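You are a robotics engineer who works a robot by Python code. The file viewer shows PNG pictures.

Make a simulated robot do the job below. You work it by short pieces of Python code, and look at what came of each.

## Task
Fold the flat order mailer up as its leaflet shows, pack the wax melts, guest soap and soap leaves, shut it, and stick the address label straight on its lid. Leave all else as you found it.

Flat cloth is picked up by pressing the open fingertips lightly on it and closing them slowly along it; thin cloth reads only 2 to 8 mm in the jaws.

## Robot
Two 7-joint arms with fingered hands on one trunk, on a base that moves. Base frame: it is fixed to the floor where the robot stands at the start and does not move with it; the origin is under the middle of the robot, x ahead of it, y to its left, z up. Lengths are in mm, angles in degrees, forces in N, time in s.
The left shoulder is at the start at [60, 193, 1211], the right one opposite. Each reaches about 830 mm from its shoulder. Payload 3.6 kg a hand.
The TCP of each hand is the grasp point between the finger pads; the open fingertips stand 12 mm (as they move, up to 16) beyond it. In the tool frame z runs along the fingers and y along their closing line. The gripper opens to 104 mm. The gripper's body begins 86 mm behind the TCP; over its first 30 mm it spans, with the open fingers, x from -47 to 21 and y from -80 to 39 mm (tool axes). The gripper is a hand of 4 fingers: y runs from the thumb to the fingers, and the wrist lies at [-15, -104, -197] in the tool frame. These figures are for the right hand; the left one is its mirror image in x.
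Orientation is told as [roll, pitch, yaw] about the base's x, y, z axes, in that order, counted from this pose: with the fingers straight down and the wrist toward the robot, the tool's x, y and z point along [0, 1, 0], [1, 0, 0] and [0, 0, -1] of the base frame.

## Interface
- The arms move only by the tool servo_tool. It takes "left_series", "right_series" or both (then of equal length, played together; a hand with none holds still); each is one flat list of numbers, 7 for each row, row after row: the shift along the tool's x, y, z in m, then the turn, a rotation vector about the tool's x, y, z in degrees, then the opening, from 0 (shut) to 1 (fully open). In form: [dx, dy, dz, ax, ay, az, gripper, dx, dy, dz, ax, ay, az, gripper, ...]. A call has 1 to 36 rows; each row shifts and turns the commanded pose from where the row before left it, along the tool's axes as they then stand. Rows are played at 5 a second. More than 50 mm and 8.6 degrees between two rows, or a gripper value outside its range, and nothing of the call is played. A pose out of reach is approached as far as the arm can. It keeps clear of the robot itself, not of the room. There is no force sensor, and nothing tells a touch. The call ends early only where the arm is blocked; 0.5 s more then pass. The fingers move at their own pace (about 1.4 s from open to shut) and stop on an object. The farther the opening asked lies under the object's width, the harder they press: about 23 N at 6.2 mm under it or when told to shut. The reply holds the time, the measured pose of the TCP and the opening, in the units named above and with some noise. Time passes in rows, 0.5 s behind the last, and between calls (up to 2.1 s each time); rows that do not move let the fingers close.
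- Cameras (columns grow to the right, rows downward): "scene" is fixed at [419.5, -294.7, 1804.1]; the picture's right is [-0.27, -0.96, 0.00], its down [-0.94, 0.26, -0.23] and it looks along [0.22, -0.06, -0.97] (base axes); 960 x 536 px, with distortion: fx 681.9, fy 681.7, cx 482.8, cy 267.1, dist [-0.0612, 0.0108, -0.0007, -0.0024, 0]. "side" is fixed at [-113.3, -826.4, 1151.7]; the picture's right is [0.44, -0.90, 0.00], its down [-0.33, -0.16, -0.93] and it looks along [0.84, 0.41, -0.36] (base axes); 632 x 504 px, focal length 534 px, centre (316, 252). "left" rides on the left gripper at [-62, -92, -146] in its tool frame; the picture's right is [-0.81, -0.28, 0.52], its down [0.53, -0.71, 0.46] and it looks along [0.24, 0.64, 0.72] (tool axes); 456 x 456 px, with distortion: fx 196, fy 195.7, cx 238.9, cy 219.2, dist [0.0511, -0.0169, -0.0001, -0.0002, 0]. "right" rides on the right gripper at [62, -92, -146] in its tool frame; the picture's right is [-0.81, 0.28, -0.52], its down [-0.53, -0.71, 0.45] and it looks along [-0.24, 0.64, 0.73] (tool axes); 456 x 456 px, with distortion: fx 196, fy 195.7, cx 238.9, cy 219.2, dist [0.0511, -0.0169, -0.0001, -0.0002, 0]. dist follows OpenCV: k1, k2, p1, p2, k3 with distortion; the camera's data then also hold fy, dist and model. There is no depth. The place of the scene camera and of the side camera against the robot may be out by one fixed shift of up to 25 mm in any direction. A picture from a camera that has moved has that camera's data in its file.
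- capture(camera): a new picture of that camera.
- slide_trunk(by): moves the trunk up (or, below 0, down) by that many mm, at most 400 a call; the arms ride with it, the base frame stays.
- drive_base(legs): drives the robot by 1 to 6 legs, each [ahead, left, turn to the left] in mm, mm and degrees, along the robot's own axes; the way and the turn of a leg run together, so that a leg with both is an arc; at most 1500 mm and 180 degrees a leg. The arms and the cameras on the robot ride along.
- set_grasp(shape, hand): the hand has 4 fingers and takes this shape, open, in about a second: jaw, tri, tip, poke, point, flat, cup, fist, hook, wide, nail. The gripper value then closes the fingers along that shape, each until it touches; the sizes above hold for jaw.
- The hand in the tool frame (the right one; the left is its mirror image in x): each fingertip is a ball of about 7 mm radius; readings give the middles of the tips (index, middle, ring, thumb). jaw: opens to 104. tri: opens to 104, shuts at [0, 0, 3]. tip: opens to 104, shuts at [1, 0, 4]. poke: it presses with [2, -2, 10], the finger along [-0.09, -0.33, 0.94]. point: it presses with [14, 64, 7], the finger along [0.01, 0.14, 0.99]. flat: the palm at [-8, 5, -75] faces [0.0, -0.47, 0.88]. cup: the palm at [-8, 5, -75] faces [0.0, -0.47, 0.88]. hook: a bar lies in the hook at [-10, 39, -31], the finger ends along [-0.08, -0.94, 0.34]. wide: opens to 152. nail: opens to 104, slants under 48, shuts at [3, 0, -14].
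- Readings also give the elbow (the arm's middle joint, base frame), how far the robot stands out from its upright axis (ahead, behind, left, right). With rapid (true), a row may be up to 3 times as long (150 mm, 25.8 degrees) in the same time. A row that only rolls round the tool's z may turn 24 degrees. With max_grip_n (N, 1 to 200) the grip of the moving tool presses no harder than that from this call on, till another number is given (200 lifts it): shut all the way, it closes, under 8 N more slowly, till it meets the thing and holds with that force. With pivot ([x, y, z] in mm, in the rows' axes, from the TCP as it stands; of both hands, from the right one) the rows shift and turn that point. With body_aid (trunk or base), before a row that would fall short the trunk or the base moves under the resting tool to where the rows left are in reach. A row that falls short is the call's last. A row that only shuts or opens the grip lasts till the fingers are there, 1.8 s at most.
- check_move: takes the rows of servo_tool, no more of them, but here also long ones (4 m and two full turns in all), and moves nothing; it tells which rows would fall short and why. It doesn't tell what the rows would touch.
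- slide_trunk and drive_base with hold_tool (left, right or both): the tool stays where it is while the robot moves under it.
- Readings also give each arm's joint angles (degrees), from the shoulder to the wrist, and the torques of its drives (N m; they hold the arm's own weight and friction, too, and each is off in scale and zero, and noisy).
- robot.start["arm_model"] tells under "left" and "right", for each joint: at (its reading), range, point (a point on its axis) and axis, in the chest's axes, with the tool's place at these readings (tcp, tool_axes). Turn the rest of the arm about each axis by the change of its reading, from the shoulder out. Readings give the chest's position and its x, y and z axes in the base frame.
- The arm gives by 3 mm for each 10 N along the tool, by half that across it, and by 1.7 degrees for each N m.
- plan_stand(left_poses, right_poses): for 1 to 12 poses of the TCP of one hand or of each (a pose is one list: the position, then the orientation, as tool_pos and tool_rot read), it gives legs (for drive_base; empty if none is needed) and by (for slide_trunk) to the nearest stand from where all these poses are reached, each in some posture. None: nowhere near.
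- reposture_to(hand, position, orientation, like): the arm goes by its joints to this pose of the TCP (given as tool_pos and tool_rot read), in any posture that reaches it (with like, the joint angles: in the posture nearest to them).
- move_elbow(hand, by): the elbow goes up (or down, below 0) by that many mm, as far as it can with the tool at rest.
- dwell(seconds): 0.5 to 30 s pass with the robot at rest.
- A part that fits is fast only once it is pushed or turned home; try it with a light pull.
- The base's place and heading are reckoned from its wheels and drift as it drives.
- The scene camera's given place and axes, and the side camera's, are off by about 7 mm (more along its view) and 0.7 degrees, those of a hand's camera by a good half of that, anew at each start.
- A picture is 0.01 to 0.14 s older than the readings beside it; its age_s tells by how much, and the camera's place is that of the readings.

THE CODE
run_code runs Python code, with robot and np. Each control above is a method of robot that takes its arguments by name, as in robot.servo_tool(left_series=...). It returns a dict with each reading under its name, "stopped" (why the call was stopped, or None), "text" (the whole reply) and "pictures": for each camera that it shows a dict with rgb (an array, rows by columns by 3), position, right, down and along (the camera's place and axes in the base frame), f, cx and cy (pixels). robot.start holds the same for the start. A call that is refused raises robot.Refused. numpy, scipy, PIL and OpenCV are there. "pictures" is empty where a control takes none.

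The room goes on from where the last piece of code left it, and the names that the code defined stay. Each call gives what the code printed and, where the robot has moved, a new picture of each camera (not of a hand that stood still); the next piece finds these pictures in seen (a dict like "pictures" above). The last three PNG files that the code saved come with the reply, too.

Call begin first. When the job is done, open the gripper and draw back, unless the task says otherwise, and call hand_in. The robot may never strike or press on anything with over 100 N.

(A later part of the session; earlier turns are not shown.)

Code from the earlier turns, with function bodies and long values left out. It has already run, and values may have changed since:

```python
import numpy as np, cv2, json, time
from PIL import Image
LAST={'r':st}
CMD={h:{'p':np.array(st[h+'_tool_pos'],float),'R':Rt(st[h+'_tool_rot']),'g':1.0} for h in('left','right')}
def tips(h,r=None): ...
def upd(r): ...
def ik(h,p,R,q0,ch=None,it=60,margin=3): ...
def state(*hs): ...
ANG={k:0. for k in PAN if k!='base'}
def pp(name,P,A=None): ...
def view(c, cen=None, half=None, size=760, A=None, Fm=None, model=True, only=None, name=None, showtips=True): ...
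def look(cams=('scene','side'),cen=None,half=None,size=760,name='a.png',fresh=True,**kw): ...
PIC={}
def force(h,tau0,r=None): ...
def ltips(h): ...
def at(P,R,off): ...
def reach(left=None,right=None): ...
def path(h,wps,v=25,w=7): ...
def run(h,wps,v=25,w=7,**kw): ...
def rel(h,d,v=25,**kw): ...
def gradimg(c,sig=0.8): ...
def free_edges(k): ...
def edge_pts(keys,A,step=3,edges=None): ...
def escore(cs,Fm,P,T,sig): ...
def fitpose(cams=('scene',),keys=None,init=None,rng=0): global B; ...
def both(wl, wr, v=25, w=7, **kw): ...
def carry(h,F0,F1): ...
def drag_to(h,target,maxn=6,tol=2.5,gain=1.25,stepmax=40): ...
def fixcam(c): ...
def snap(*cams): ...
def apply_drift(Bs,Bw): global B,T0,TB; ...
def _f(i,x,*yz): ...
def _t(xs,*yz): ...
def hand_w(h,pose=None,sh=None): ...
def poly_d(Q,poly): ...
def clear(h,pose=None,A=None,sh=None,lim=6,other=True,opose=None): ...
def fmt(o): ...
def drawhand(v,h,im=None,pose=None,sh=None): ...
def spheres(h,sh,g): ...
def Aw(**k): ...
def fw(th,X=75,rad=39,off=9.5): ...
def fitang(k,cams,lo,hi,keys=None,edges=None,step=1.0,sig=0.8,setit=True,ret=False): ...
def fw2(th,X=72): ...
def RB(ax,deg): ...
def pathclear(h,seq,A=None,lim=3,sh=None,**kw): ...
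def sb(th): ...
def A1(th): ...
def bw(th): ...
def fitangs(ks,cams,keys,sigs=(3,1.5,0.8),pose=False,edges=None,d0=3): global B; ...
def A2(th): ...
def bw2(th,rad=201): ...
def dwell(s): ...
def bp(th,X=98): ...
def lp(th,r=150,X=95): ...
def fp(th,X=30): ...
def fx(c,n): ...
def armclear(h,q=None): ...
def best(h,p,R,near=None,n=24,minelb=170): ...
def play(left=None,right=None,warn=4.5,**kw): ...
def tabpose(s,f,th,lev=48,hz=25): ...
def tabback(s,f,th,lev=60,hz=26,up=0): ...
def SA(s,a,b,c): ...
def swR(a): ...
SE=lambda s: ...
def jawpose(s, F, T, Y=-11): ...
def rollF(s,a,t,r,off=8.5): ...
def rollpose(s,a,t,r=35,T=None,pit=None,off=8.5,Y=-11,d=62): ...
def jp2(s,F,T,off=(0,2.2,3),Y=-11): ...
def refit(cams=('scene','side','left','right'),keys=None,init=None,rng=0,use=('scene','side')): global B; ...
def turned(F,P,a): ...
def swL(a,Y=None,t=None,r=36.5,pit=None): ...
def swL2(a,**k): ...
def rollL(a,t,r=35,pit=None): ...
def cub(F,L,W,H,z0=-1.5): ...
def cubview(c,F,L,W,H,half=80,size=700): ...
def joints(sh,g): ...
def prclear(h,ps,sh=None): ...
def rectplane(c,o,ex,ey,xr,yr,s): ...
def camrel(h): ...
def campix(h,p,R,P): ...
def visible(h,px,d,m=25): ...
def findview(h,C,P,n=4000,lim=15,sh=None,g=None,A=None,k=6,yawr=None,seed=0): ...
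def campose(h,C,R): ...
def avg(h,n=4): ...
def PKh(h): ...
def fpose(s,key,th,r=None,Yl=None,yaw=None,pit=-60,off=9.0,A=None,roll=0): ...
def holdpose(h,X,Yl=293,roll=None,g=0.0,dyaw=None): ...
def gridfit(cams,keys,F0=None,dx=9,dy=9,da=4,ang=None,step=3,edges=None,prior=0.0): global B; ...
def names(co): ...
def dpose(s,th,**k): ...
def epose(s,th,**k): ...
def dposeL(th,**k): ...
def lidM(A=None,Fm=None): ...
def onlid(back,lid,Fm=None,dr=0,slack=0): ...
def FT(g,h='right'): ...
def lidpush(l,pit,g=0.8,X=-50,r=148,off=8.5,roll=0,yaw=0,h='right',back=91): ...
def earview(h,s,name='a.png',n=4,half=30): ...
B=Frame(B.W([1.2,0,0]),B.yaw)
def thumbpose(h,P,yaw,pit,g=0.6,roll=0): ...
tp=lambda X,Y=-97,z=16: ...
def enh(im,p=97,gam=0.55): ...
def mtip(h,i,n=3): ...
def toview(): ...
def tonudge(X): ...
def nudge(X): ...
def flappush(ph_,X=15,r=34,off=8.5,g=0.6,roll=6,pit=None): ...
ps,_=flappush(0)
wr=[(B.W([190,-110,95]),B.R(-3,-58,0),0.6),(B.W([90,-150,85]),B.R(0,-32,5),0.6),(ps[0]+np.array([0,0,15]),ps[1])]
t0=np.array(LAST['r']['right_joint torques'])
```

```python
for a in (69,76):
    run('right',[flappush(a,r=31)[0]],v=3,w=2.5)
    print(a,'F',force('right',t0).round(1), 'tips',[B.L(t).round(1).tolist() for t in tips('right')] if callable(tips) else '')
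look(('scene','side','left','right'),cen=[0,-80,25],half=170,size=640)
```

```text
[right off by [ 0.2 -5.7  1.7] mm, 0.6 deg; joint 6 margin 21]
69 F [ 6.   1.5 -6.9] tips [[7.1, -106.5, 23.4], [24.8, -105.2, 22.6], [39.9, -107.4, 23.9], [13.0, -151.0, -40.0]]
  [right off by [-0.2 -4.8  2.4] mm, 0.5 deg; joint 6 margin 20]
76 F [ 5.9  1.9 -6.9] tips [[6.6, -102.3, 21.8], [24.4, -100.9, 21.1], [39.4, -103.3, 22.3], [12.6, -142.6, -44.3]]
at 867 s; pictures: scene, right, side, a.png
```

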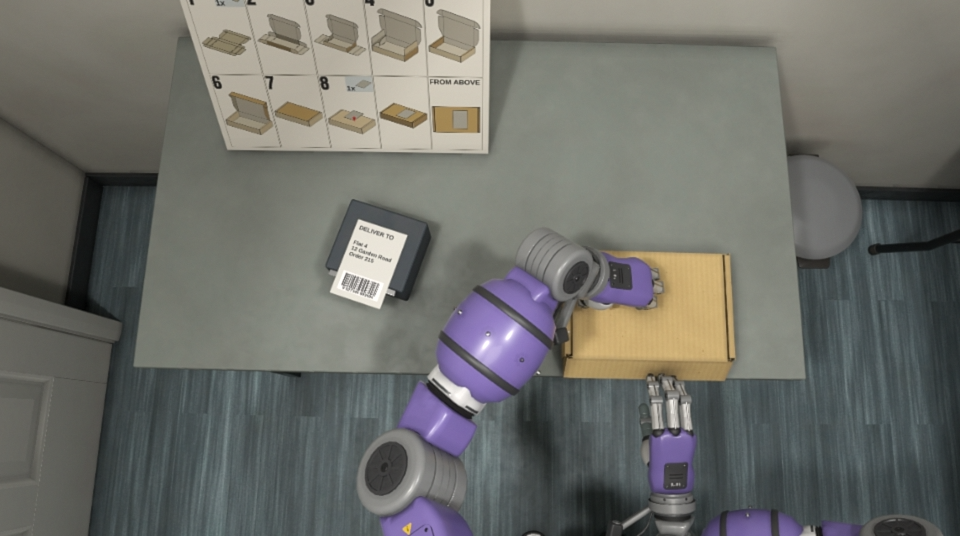

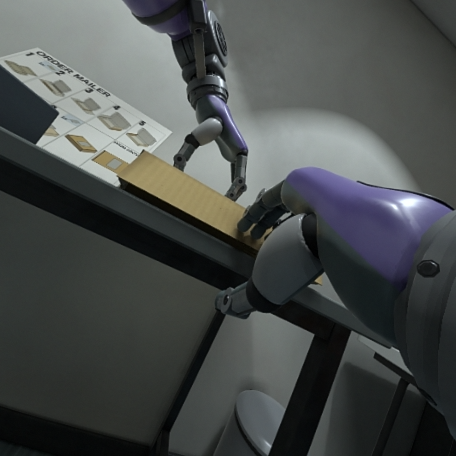

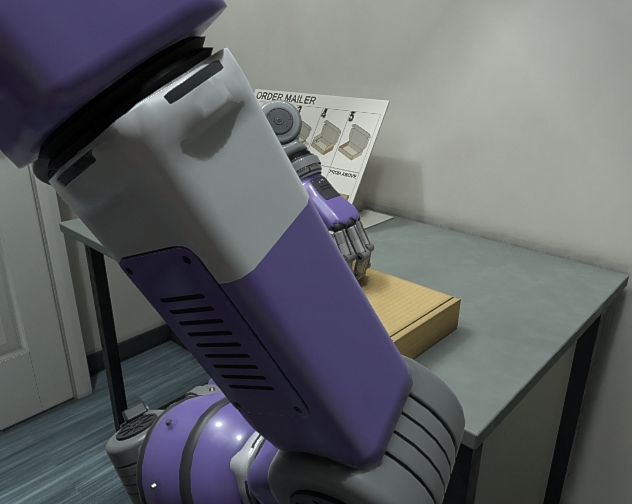

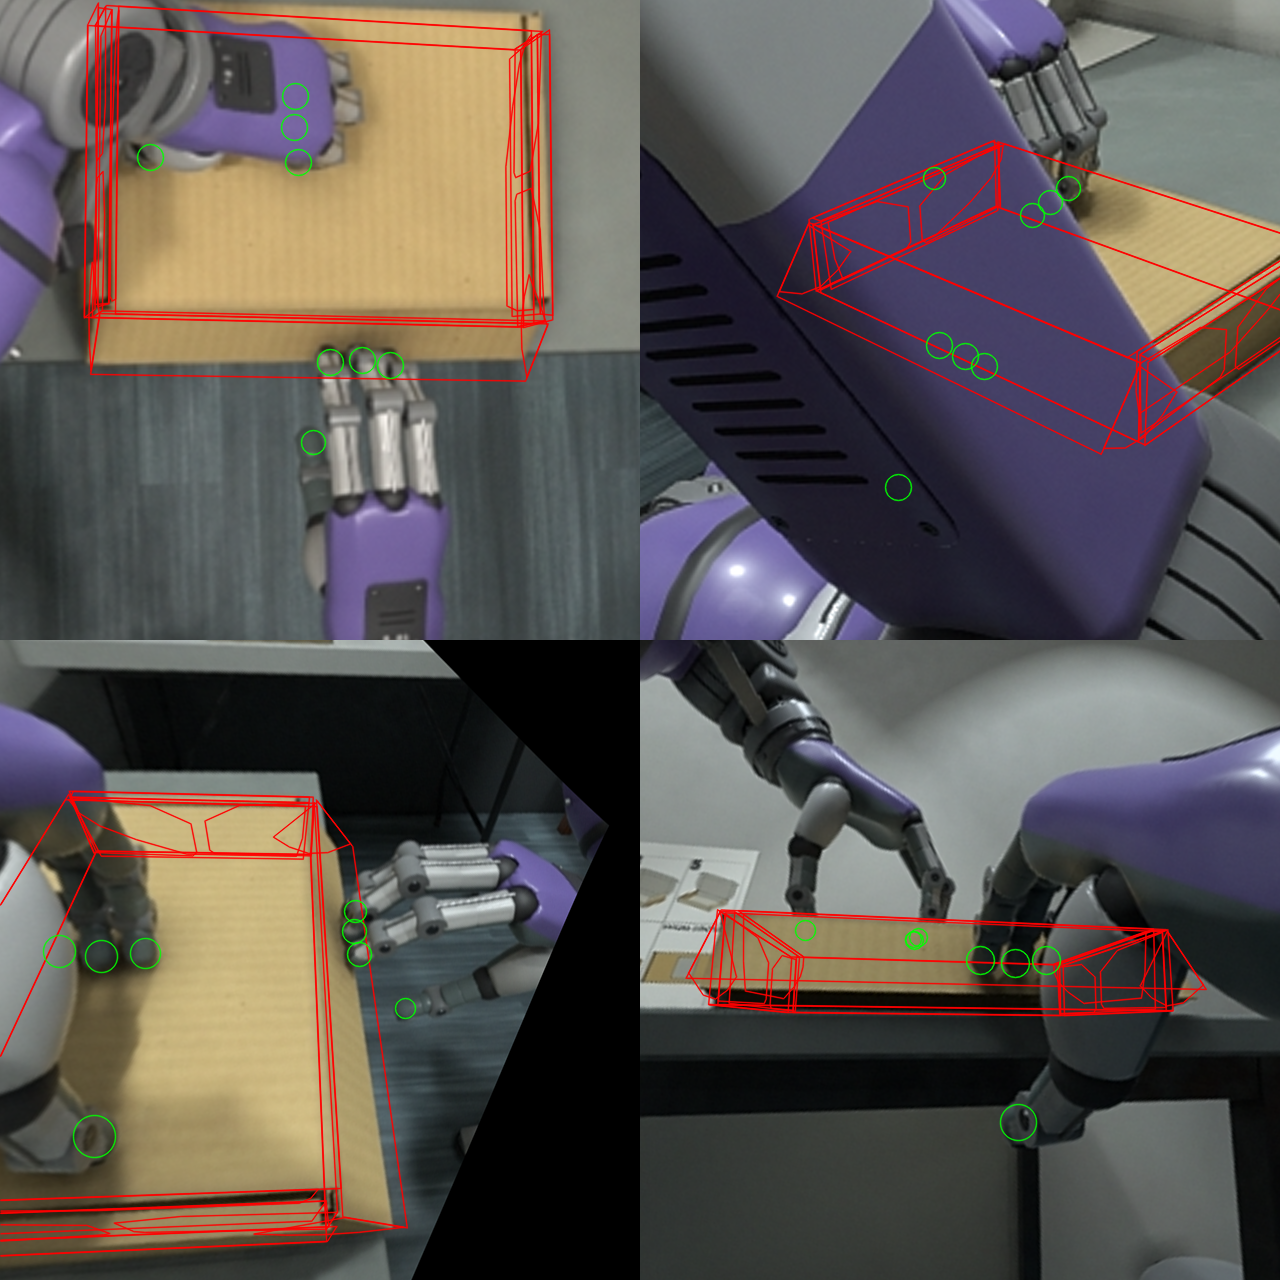

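```python
gridfit(('scene','left','right'),['lid','flap','outR','outL','strR','strL'],dx=6,dy=6,da=3,ang=('flap',[58,62,66,70]))
look(('scene','left','right'),cen=[0,-80,25],half=170,size=640,fresh=False,only=['lid','flap','outR','outL','earR','earL'])
print([B.L(t).round(1).tolist() for t in tips('left')])
```

```text
shift [2. 3.] turn 1.81 ('flap', np.float64(60.2)) score 2.16 Frame([508.0, -586.2, 783.1],-17.13) TB [-242.2   99.6] -0.3
[[-20.2, -3.3, 52.5], [-21.9, 15.0, 53.2], [-21.5, 30.7, 57.1], [-97.9, -1.4, 53.8]]
at 867 s; pictures: a.png
```

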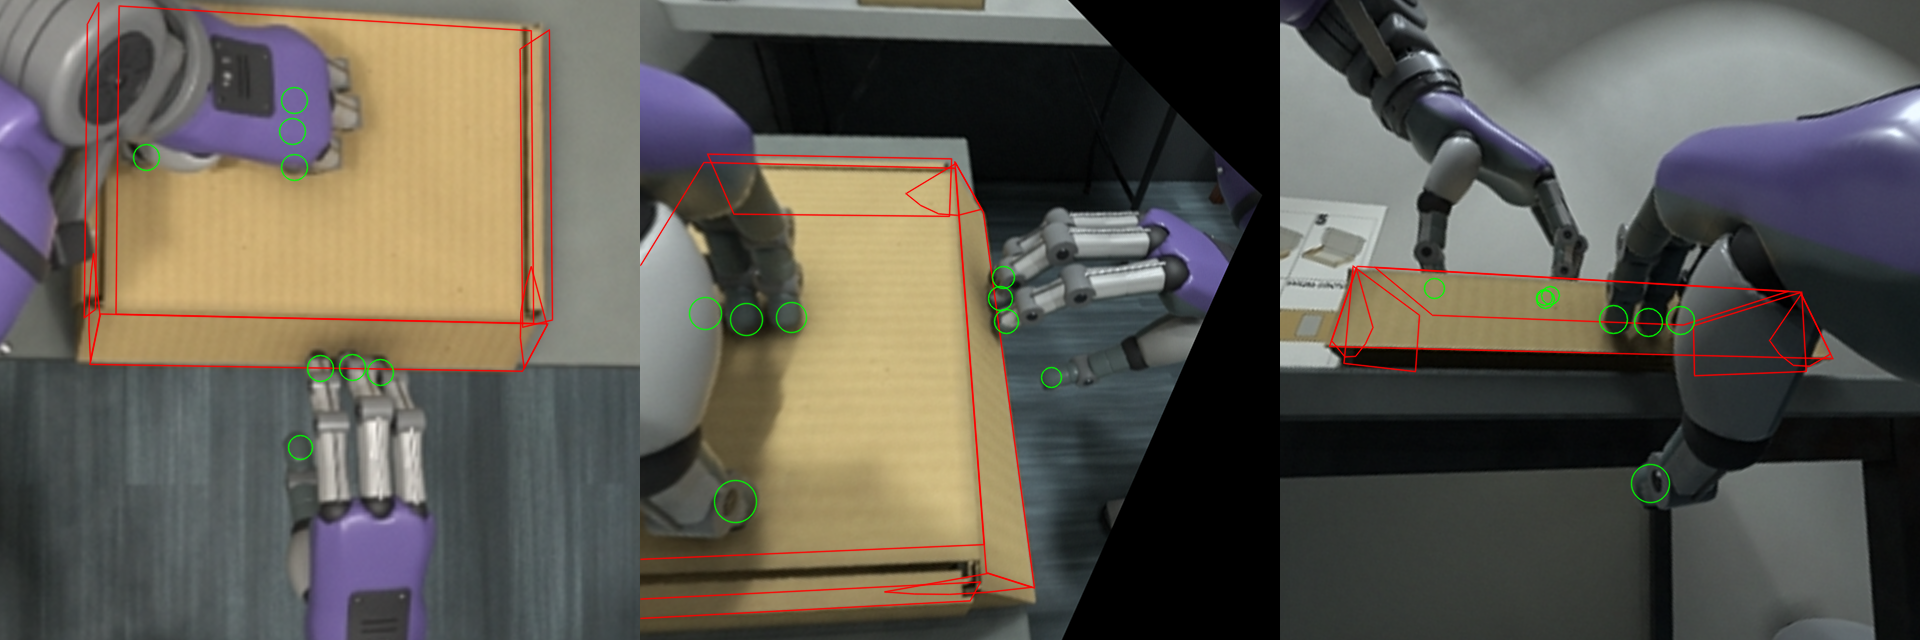

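```python
cs=avg('scene',6); cl=avg('left',6); cr=avg('right',6)
def z(c,cen,half,size=480,gam=0.7):
    v=view(c,cen,half,size,model=False,showtips=False)['im'].astype(float)
    return np.clip(255*(v/max(np.percentile(v,99),1))**gam,0,255).astype(np.uint8)
im=np.vstack([np.hstack([z(cs,[-120,-80,30],45),z(cs,[120,-80,30],45),z(cr,[120,-85,20],45)]),np.hstack([z(cl,[-120,-80,30],45),z(cl,[120,-80,30],45),z(cr,[-120,-85,20],45)])])
Image.fromarray(im).save('a.png')
upd(robot.dwell(seconds=0.5)); state()
```

```text
left [526.1, -530.5, 840.1] [0.4, -0.1, -103.7] err [-0.4 -1.3  4.5] w 61.0 q [73.5, 25.1, -52.0, 77.3, 79.0, -72.2, -53.3] elb [375.6, -211.1, 1024.6]
right [383.0, -554.6, 773.9] [6.5, -59.2, -19.5] err [-4.9  2.   2.9] w 64.1 q [50.8, 23.7, -105.1, 91.7, -72.9, -95.3, 119.0] elb [103.2, -755.5, 934.9]
at 868 s; pictures: scene, side, a.png
```

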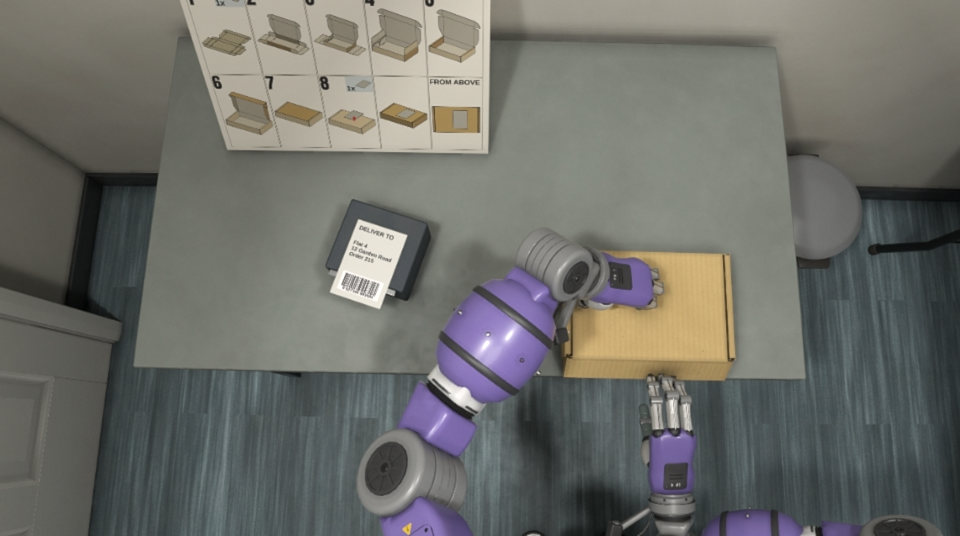

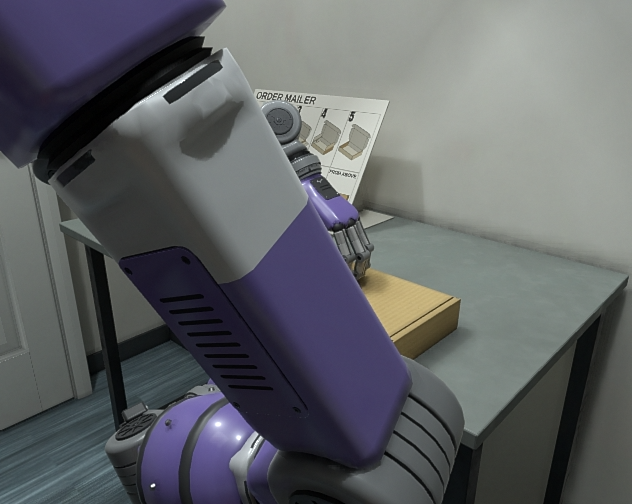

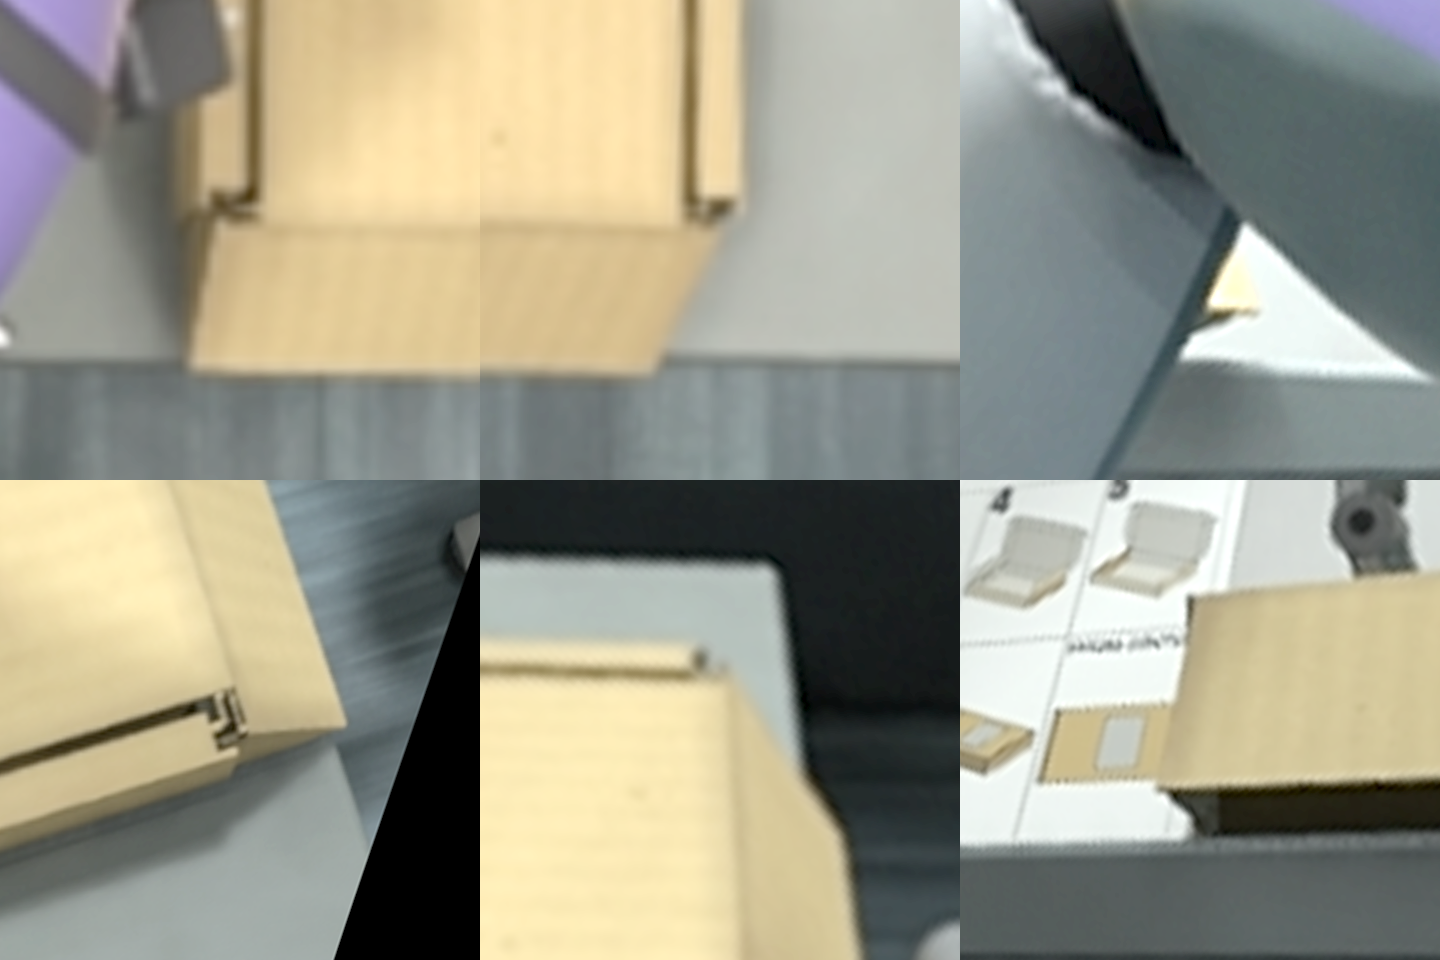

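```python
q=LAST['r']['right_joint angles']
for a in (50,70,90,105):
    (p,R,g),A=flappush(a,X=-45,r=31)
    qq,e=ik('right',p,R,q); print(a,np.round(qq),np.round(e,1),B.L(p).round(0))
p,R,g=CMD['right'][:3] if not isinstance(CMD['right'],dict) else (None,None,None)
print(CMD['right'], CMD['left'])
```

```text
50 [  52.   21. -101.  103.  -58.  -90.  106.] 0.0 [ -47. -138.    4.]
70 [  51.   17. -104.   90.  -68.  -92.  115.] 0.1 [ -47. -125.   -9.]
90 [  51.   12. -105.   75.  -77.  -95.  124.] 0.3 [ -47. -109.  -18.]
105 [  51.   12. -105.   74.  -76.  -94.  124.] 0.4 [ -47. -101.  -19.]
{'p': array([ 387.9, -556.6,  771. ]), 'R': array([[ 0.2,  0.5,  0.8],
       [ 1. , -0.2, -0.2],
       [ 0.1,  0.9, -0.5]]), 'g': np.float64(0.6)} {'p': array([ 526.5, -529.2,  835.6]), 'R': array([[ 1. , -0.2,  0. ],
       [-0.2, -1. ,  0. ],
       [-0. , -0. , -1. ]]), 'g': np.float64(0.6)}
at 868 s; pictures: none, as the robot has not moved
```

```python
run('right',[flappush(62,X=15,r=31,off=13)[0],flappush(55,X=15,r=33,off=17)[0]],v=5,w=4)
PIC.update(snap('scene','left','right'))
fitang('flap',('scene','left','right'),30,70)
rel('left',[0,0,-2],v=2)
a0=ANG['flap']
run('right',[flappush(a0,X=-45,r=33,off=16)[0]],v=15,w=4)
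t0=np.array(LAST['r']['right_joint torques'])
look(('scene','left','right'),cen=[0,-80,25],half=170,size=640,only=['lid','flap','outR','outL','earR','earL'])
state()
```

```text
flap = 60.0  by cam: [('scene', 62.0, 0.96), ('left', 60.0, 0.98), ('right', 59.0, 0.68)]
  [left off by [ 2.7 -1.4  5.7] mm, 0.9 deg; joint 6 margin 43]
left [525.9, -531.7, 840.3] [0.3, -0.2, -103.9] err [-0.6 -2.5  6.7] w 52.4 q [73.6, 24.9, -52.0, 77.0, 79.3, -72.3, -53.6] elb [374.0, -214.3, 1027.8]
right [387.0, -498.6, 784.4] [6.4, -50.0, -17.3] err [-1.9  1.6  2.2] w 63.8 q [51.3, 19.4, -103.1, 98.5, -64.1, -92.3, 109.4] elb [115.7, -735.6, 930.6]
at 872 s; pictures: scene, right, left, side, a.png
```

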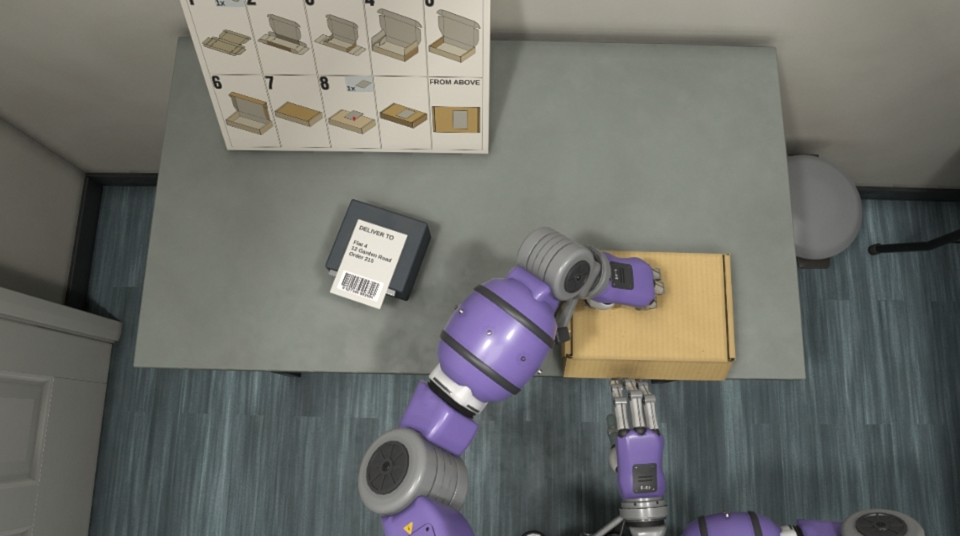

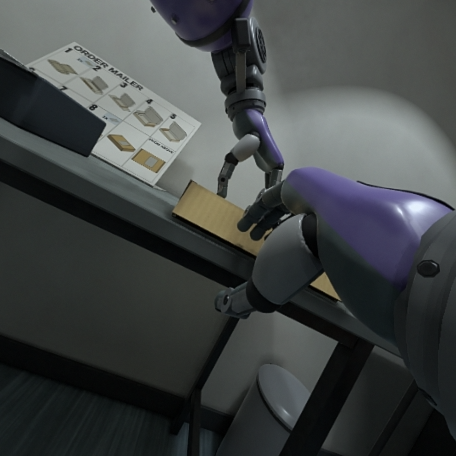

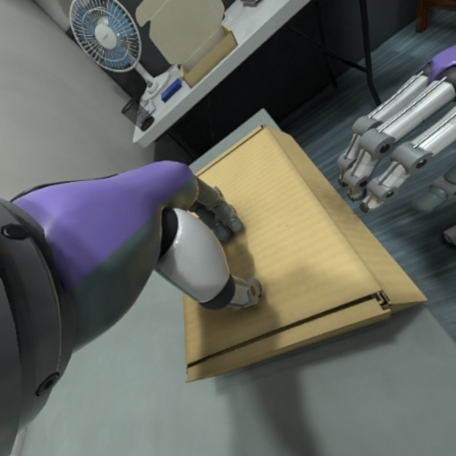

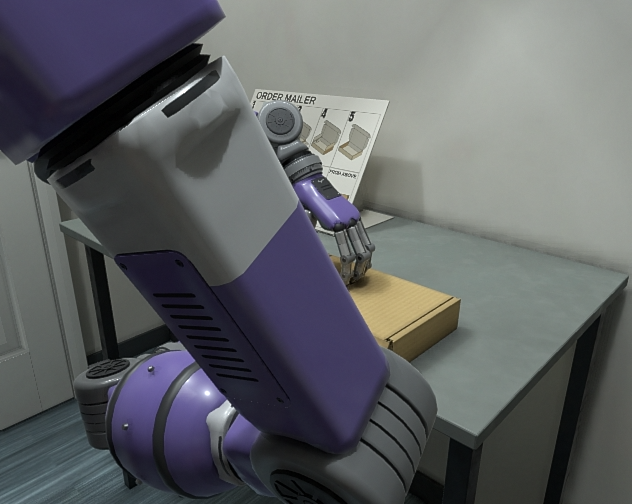

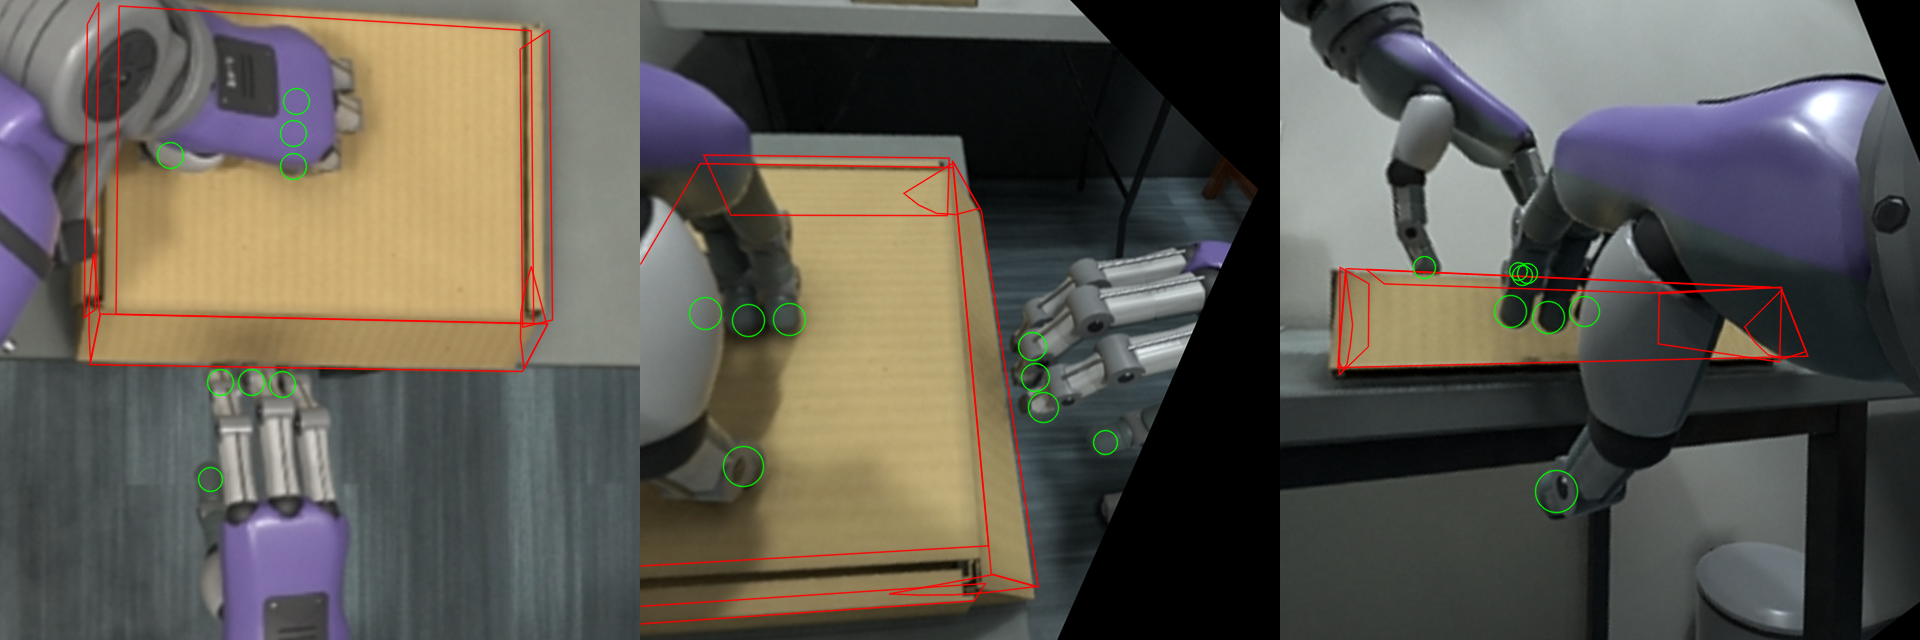

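```python
for a in (62,72,82):
    run('right',[flappush(a,X=-45,r=33)[0]],v=4,w=3)
    print(a,'F',force('right',t0).round(1), 'tips',[B.L(t).round(1).tolist() for t in tips('right')])
PIC.update(snap('scene','left','right'))
gridfit(('scene','left','right'),['lid','flap','outR','outL','strR','strL'],dx=3,dy=6,da=2,ang=('flap',[62,66,70,74,78]))
look(('scene','left','right'),cen=[0,-80,25],half=170,size=640,fresh=False,only=['lid','flap','outR','outL','earR','earL'])
state()
```

```text
62 F [ 2.3  2.3 -0.5] tips [[-53.0, -106.2, 24.2], [-36.3, -105.8, 22.2], [-20.2, -106.9, 24.9], [-46.8, -155.1, -35.8]]
  [right off by [ 0.4 -4.   3.5] mm, 0.7 deg; joint 6 margin 22]
72 F [ 8.9  1.8 -5.8] tips [[-52.8, -104.1, 22.3], [-36.4, -104.2, 20.9], [-20.0, -104.9, 22.8], [-46.8, -146.7, -42.3]]
82 F [ 9.7  1.8 -4.3] tips [[-53.4, -98.1, 18.7], [-37.0, -98.0, 17.3], [-20.6, -98.8, 19.1], [-47.1, -134.5, -49.6]]
shift [-1.4  0.9] turn -0.62 ('flap', np.float64(69.9)) score 1.84 Frame([509.3, -585.2, 783.1],-17.75) TB [-243.6  100.5] -0.9
left [526.2, -530.1, 841.0] [0.2, 0.0, -103.8] err [-0.3 -0.9  7.4] w 59.5 q [73.6, 24.9, -52.0, 76.9, 79.2, -72.3, -53.6] elb [374.0, -214.3, 1027.8]
right [408.2, -506.1, 769.0] [6.6, -62.2, -17.3] err [-3.   1.   2.7] w 64.0 q [51.1, 14.4, -105.7, 81.2, -73.7, -94.6, 120.3] elb [126.0, -708.6, 925.1]
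at 875 s; pictures: scene, right, left, side, a.png
```

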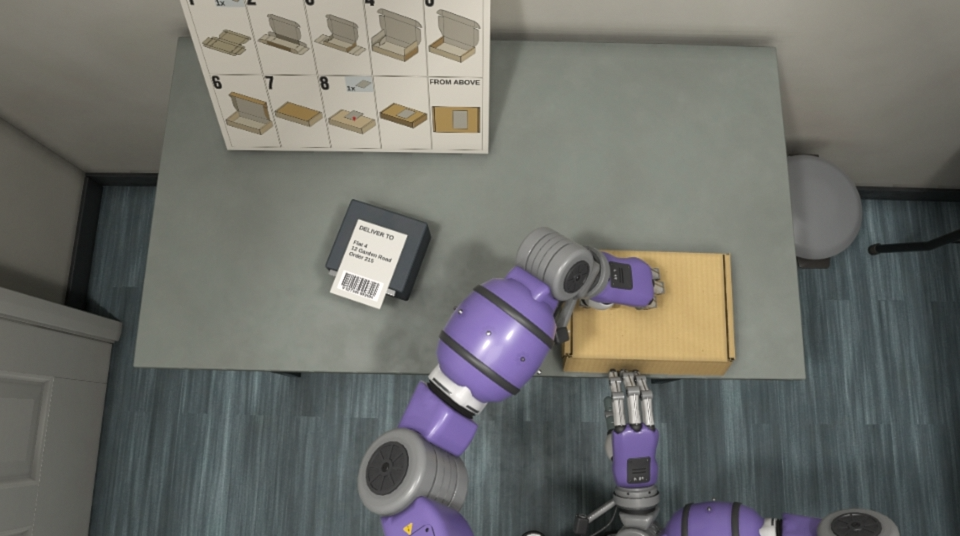

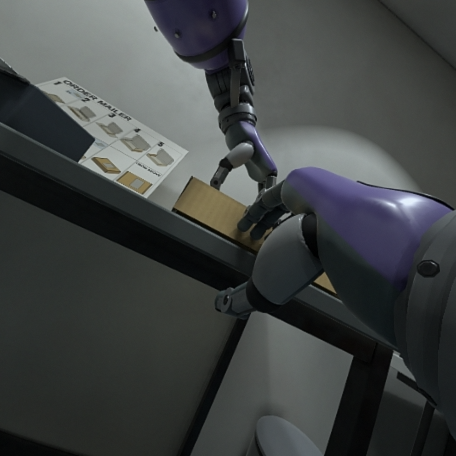

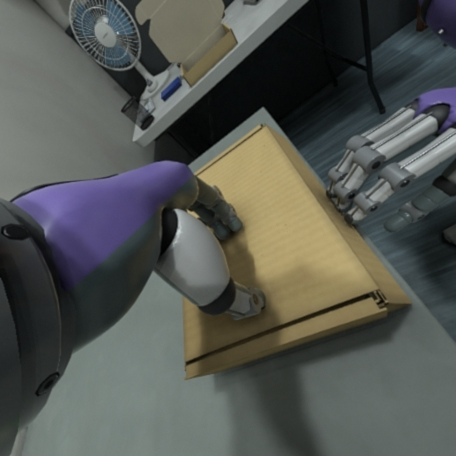

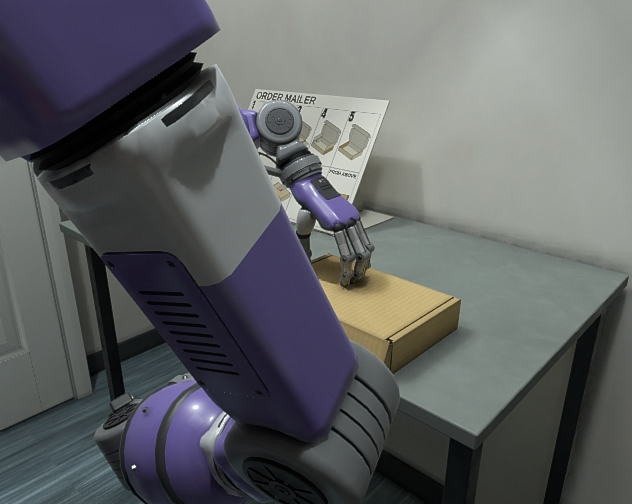

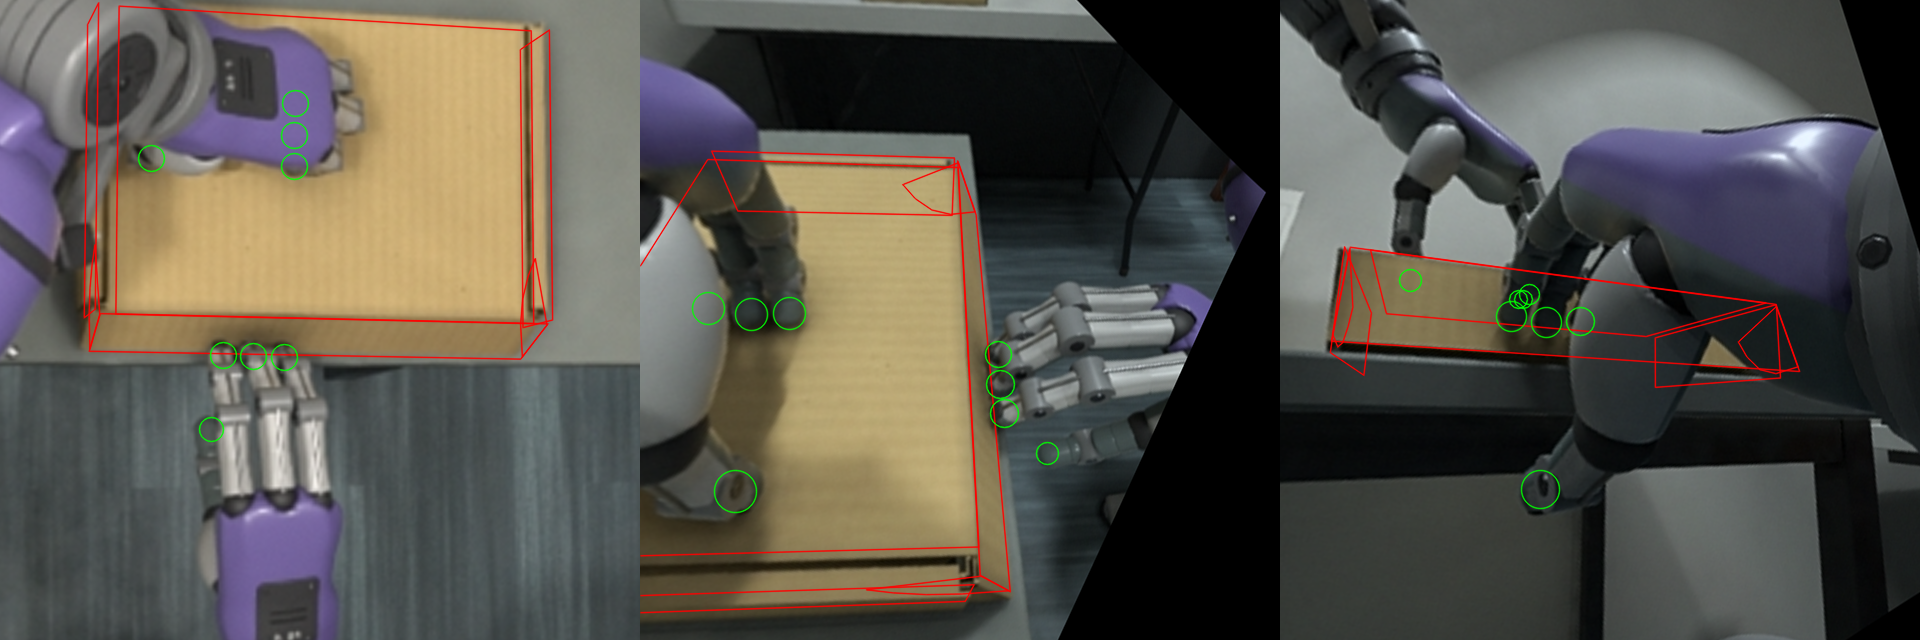

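```python
for a in (90,97,104):
    run('right',[flappush(a,X=-45,r=32)[0]],v=4,w=3)
    print(a,'F',force('right',t0).round(1), 'tips',[B.L(t).round(1).tolist() for t in tips('right')])
PIC.update(snap('scene','left','right','side'))
gridfit(('scene','left','right','side'),['lid','flap','outR','outL','strR','strL'],dx=3,dy=6,da=2,ang=('flap',[78,82,86,90]))
look(('scene','left','right','side'),cen=[0,-80,25],half=170,size=640,fresh=False,only=['lid','flap','outR','outL'])
state()
```

```text
[right off by [-0.4 -5.6  2.6] mm, 0.5 deg; joint 6 margin 19]
90 F [12.5  3.1 -2.9] tips [[-53.5, -95.9, 18.0], [-35.7, -95.2, 15.8], [-20.8, -97.0, 18.4], [-47.6, -127.5, -52.7]]
  [right off by [ 0.4 -5.   3.4] mm, 0.5 deg; joint 6 margin 19]
97 F [13.   2.1 -2.5] tips [[-52.7, -91.3, 18.0], [-35.9, -91.6, 16.8], [-19.9, -92.3, 18.3], [-46.8, -122.9, -52.7]]
  [right off by [-0.4 -4.4  2. ] mm, 0.5 deg; joint 6 margin 20]
104 F [13.2  1.9 -1.4] tips [[-53.4, -86.6, 16.3], [-36.0, -85.5, 14.7], [-20.6, -87.6, 16.6], [-47.6, -118.3, -54.4]]
shift [1.5 5.6] turn -0.54 ('flap', np.float64(91.7)) score 1.37 Frame([514.2, -588.3, 783.1],-18.29) TB [-242.1  106.1] -1.4
left [526.5, -531.0, 840.9] [0.4, -0.2, -103.7] err [-0.  -1.8  7.3] w 60.6 q [73.6, 25.0, -51.9, 76.9, 79.1, -72.2, -53.6] elb [374.0, -214.3, 1027.8]
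right [423.5, -507.9, 765.2] [7.0, -66.2, -18.8] err [-4.   1.7  2. ] w 63.6 q [50.8, 11.1, -104.9, 73.0, -75.9, -95.3, 124.3] elb [128.4, -693.3, 919.1]
at 878 s; pictures: scene, right, side, a.png
```

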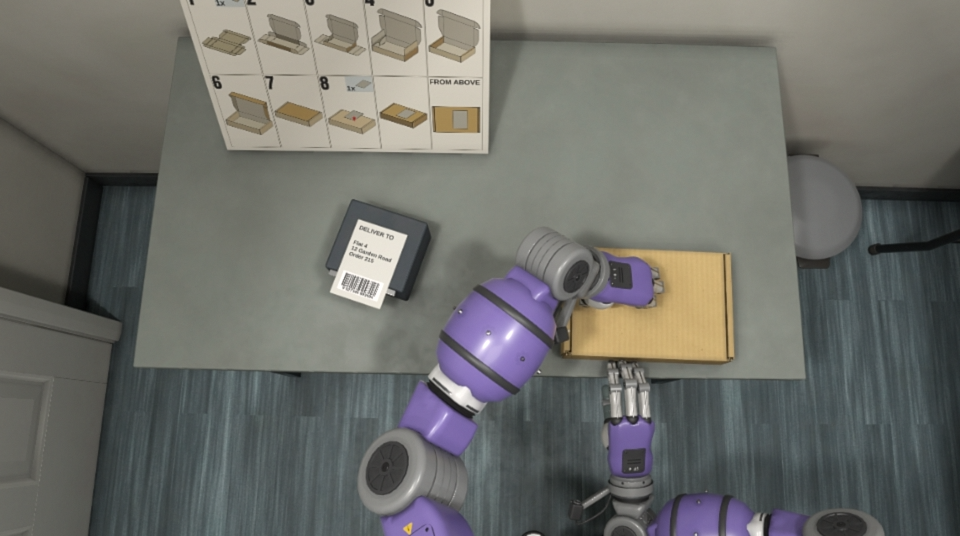

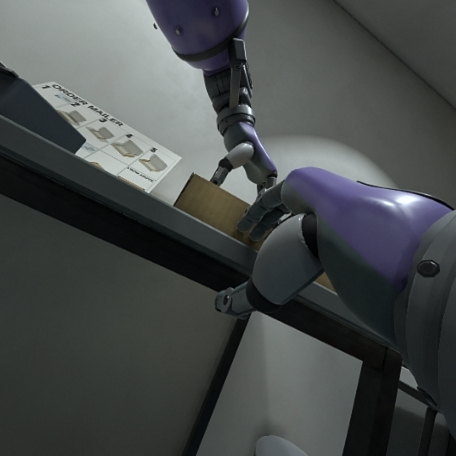

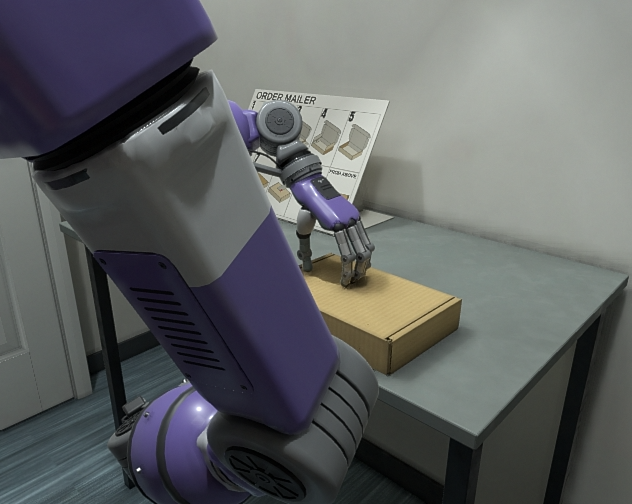

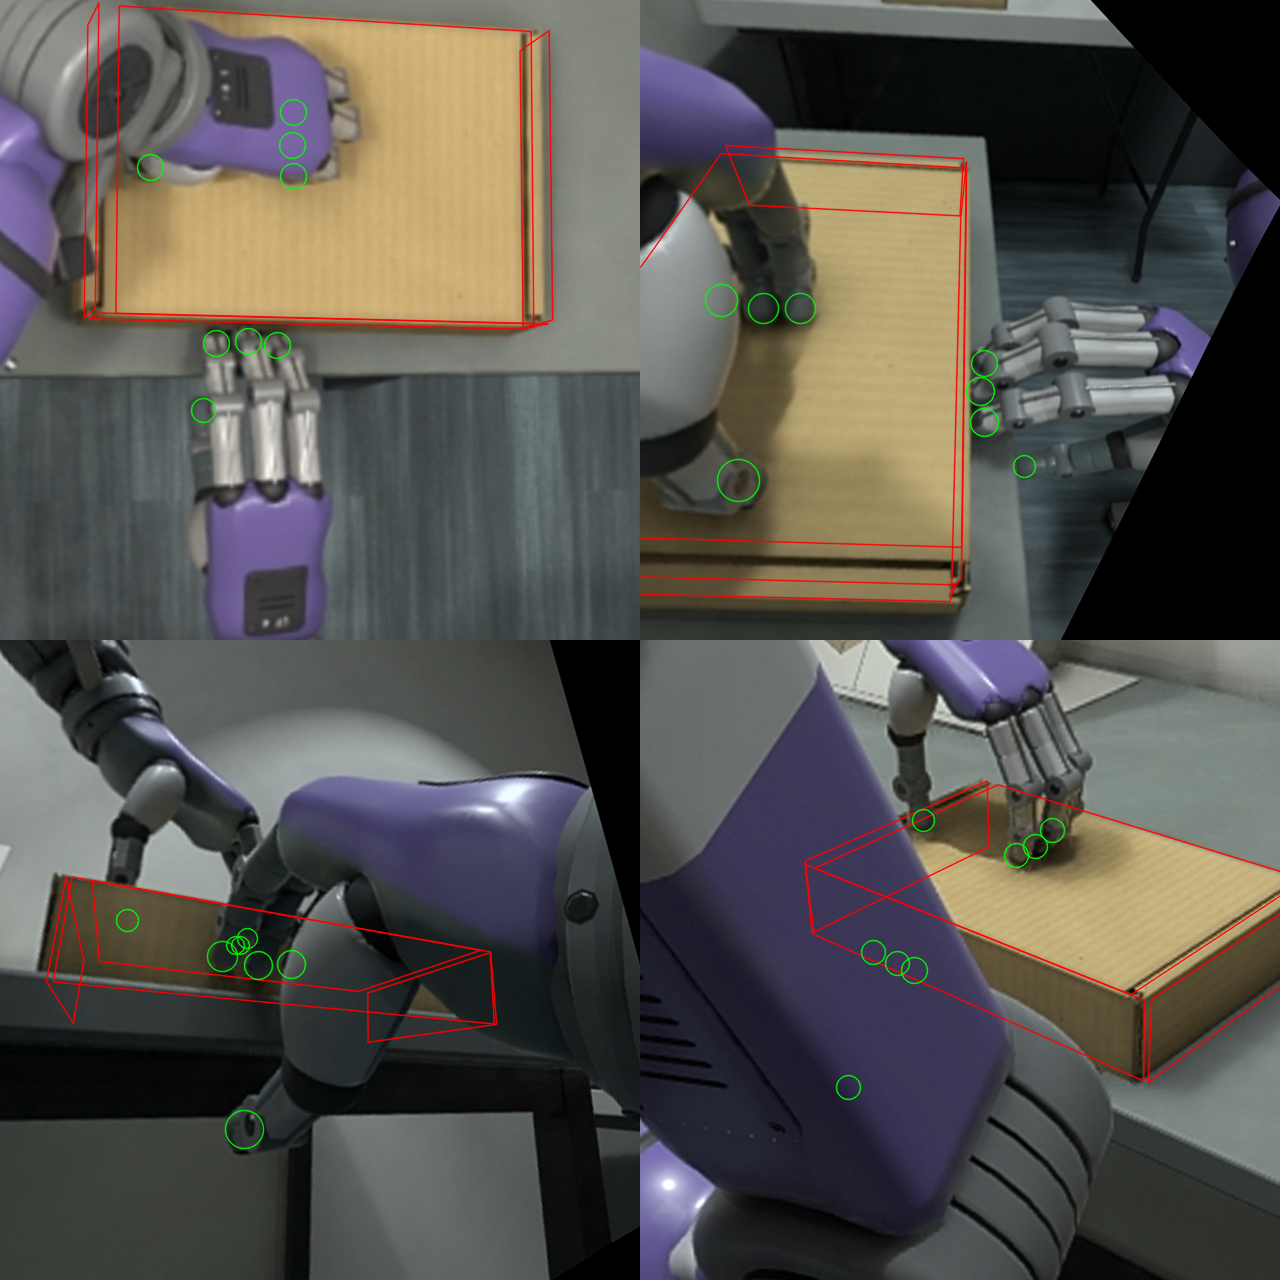

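```python
cs=avg('scene',6); cl=avg('left',6); cr=avg('right',6); cd=avg('side',6)
im=np.vstack([np.hstack([z(cs,[-120,-80,30],45),z(cs,[120,-80,30],45),z(cd,[120,-80,24],45)]),np.hstack([z(cl,[-120,-80,30],45),z(cl,[120,-80,30],45),z(cr,[-120,-80,24],45)])])
Image.fromarray(im).save('a.png')
print(B.L(cl['position']),B.L(cs['position']),B.L(cd['position']))
```

```text
[-140.9  -73.5  198.8] [-242.5 -183.8 1023.4] [ 438.4 -535.9  376.6]
at 878 s; pictures: a.png
```

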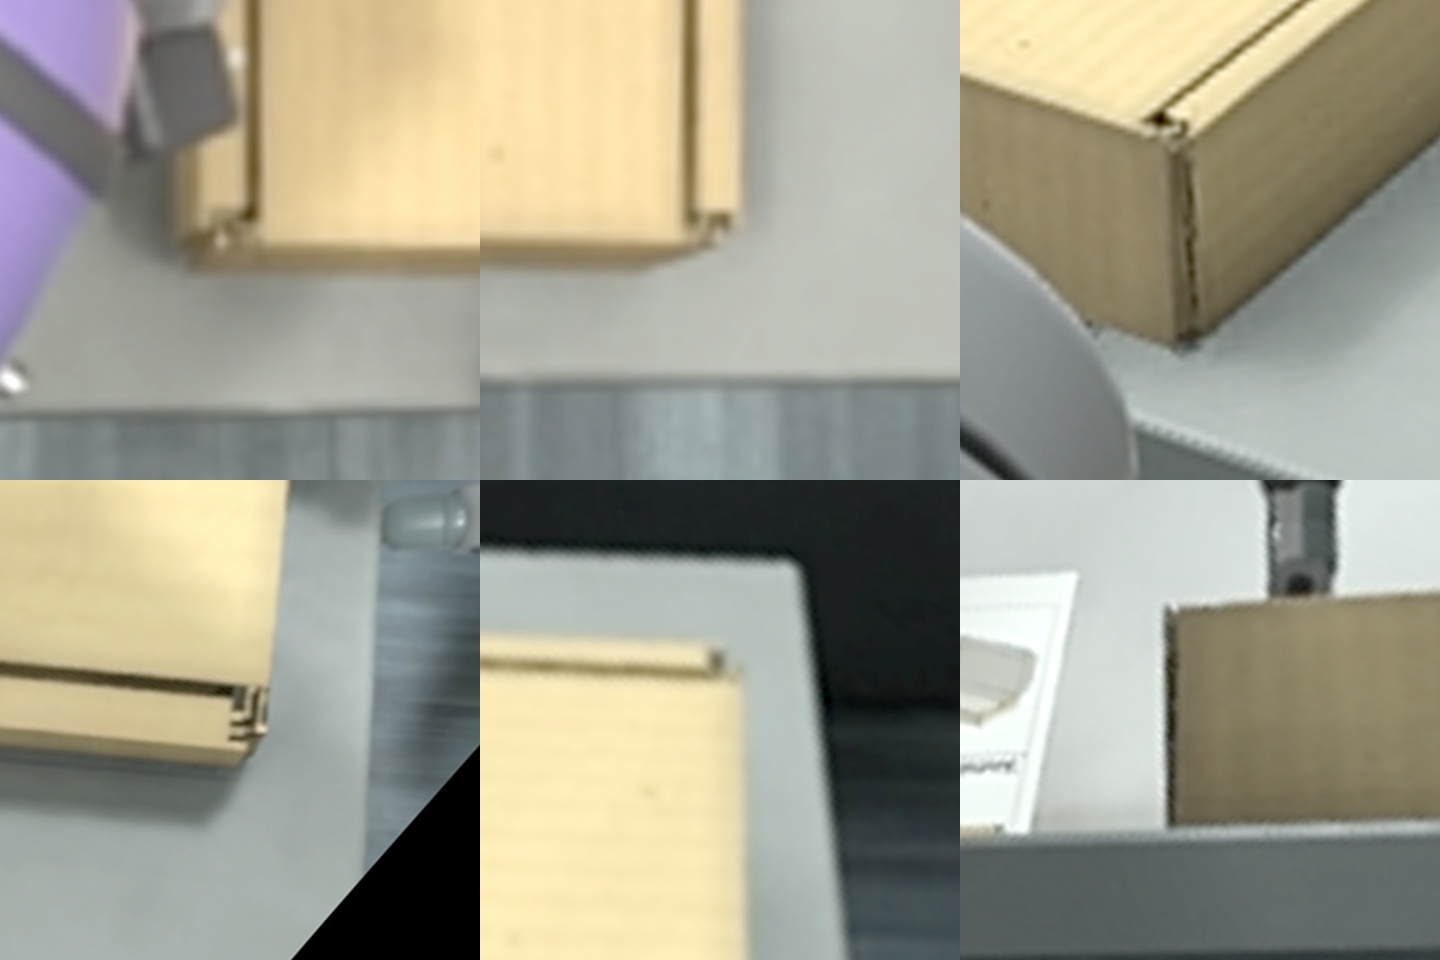

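```python
rel('right',[0,-16,2],v=4)
rel('right',[0,-45,10],v=20)
upd(robot.dwell(seconds=2))
cs=avg('scene',6); cl=avg('left',6); cr=avg('right',6); cd=avg('side',6)
im=np.vstack([np.hstack([z(cs,[-120,-80,30],45),z(cs,[120,-80,30],45),z(cd,[120,-80,24],45)]),np.hstack([z(cl,[-120,-80,30],45),z(cl,[120,-80,30],45),z(cr,[-120,-80,24],45)])])
Image.fromarray(im).save('a.png')
state()
```

```text
left [526.5, -531.0, 840.9] [0.3, 0.0, -103.7] err [-0.  -1.8  7.3] w 60.6 q [73.6, 25.0, -51.9, 77.0, 79.2, -72.3, -53.6] elb [374.0, -214.3, 1027.8]
right [367.4, -489.5, 777.7] [6.6, -65.8, -18.5] err [-2.2  0.9  2.5] w 64.5 q [45.2, 13.6, -104.9, 81.3, -82.1, -98.8, 117.5] elb [100.8, -699.8, 909.2]
at 882 s; pictures: scene, right, side, a.png
```

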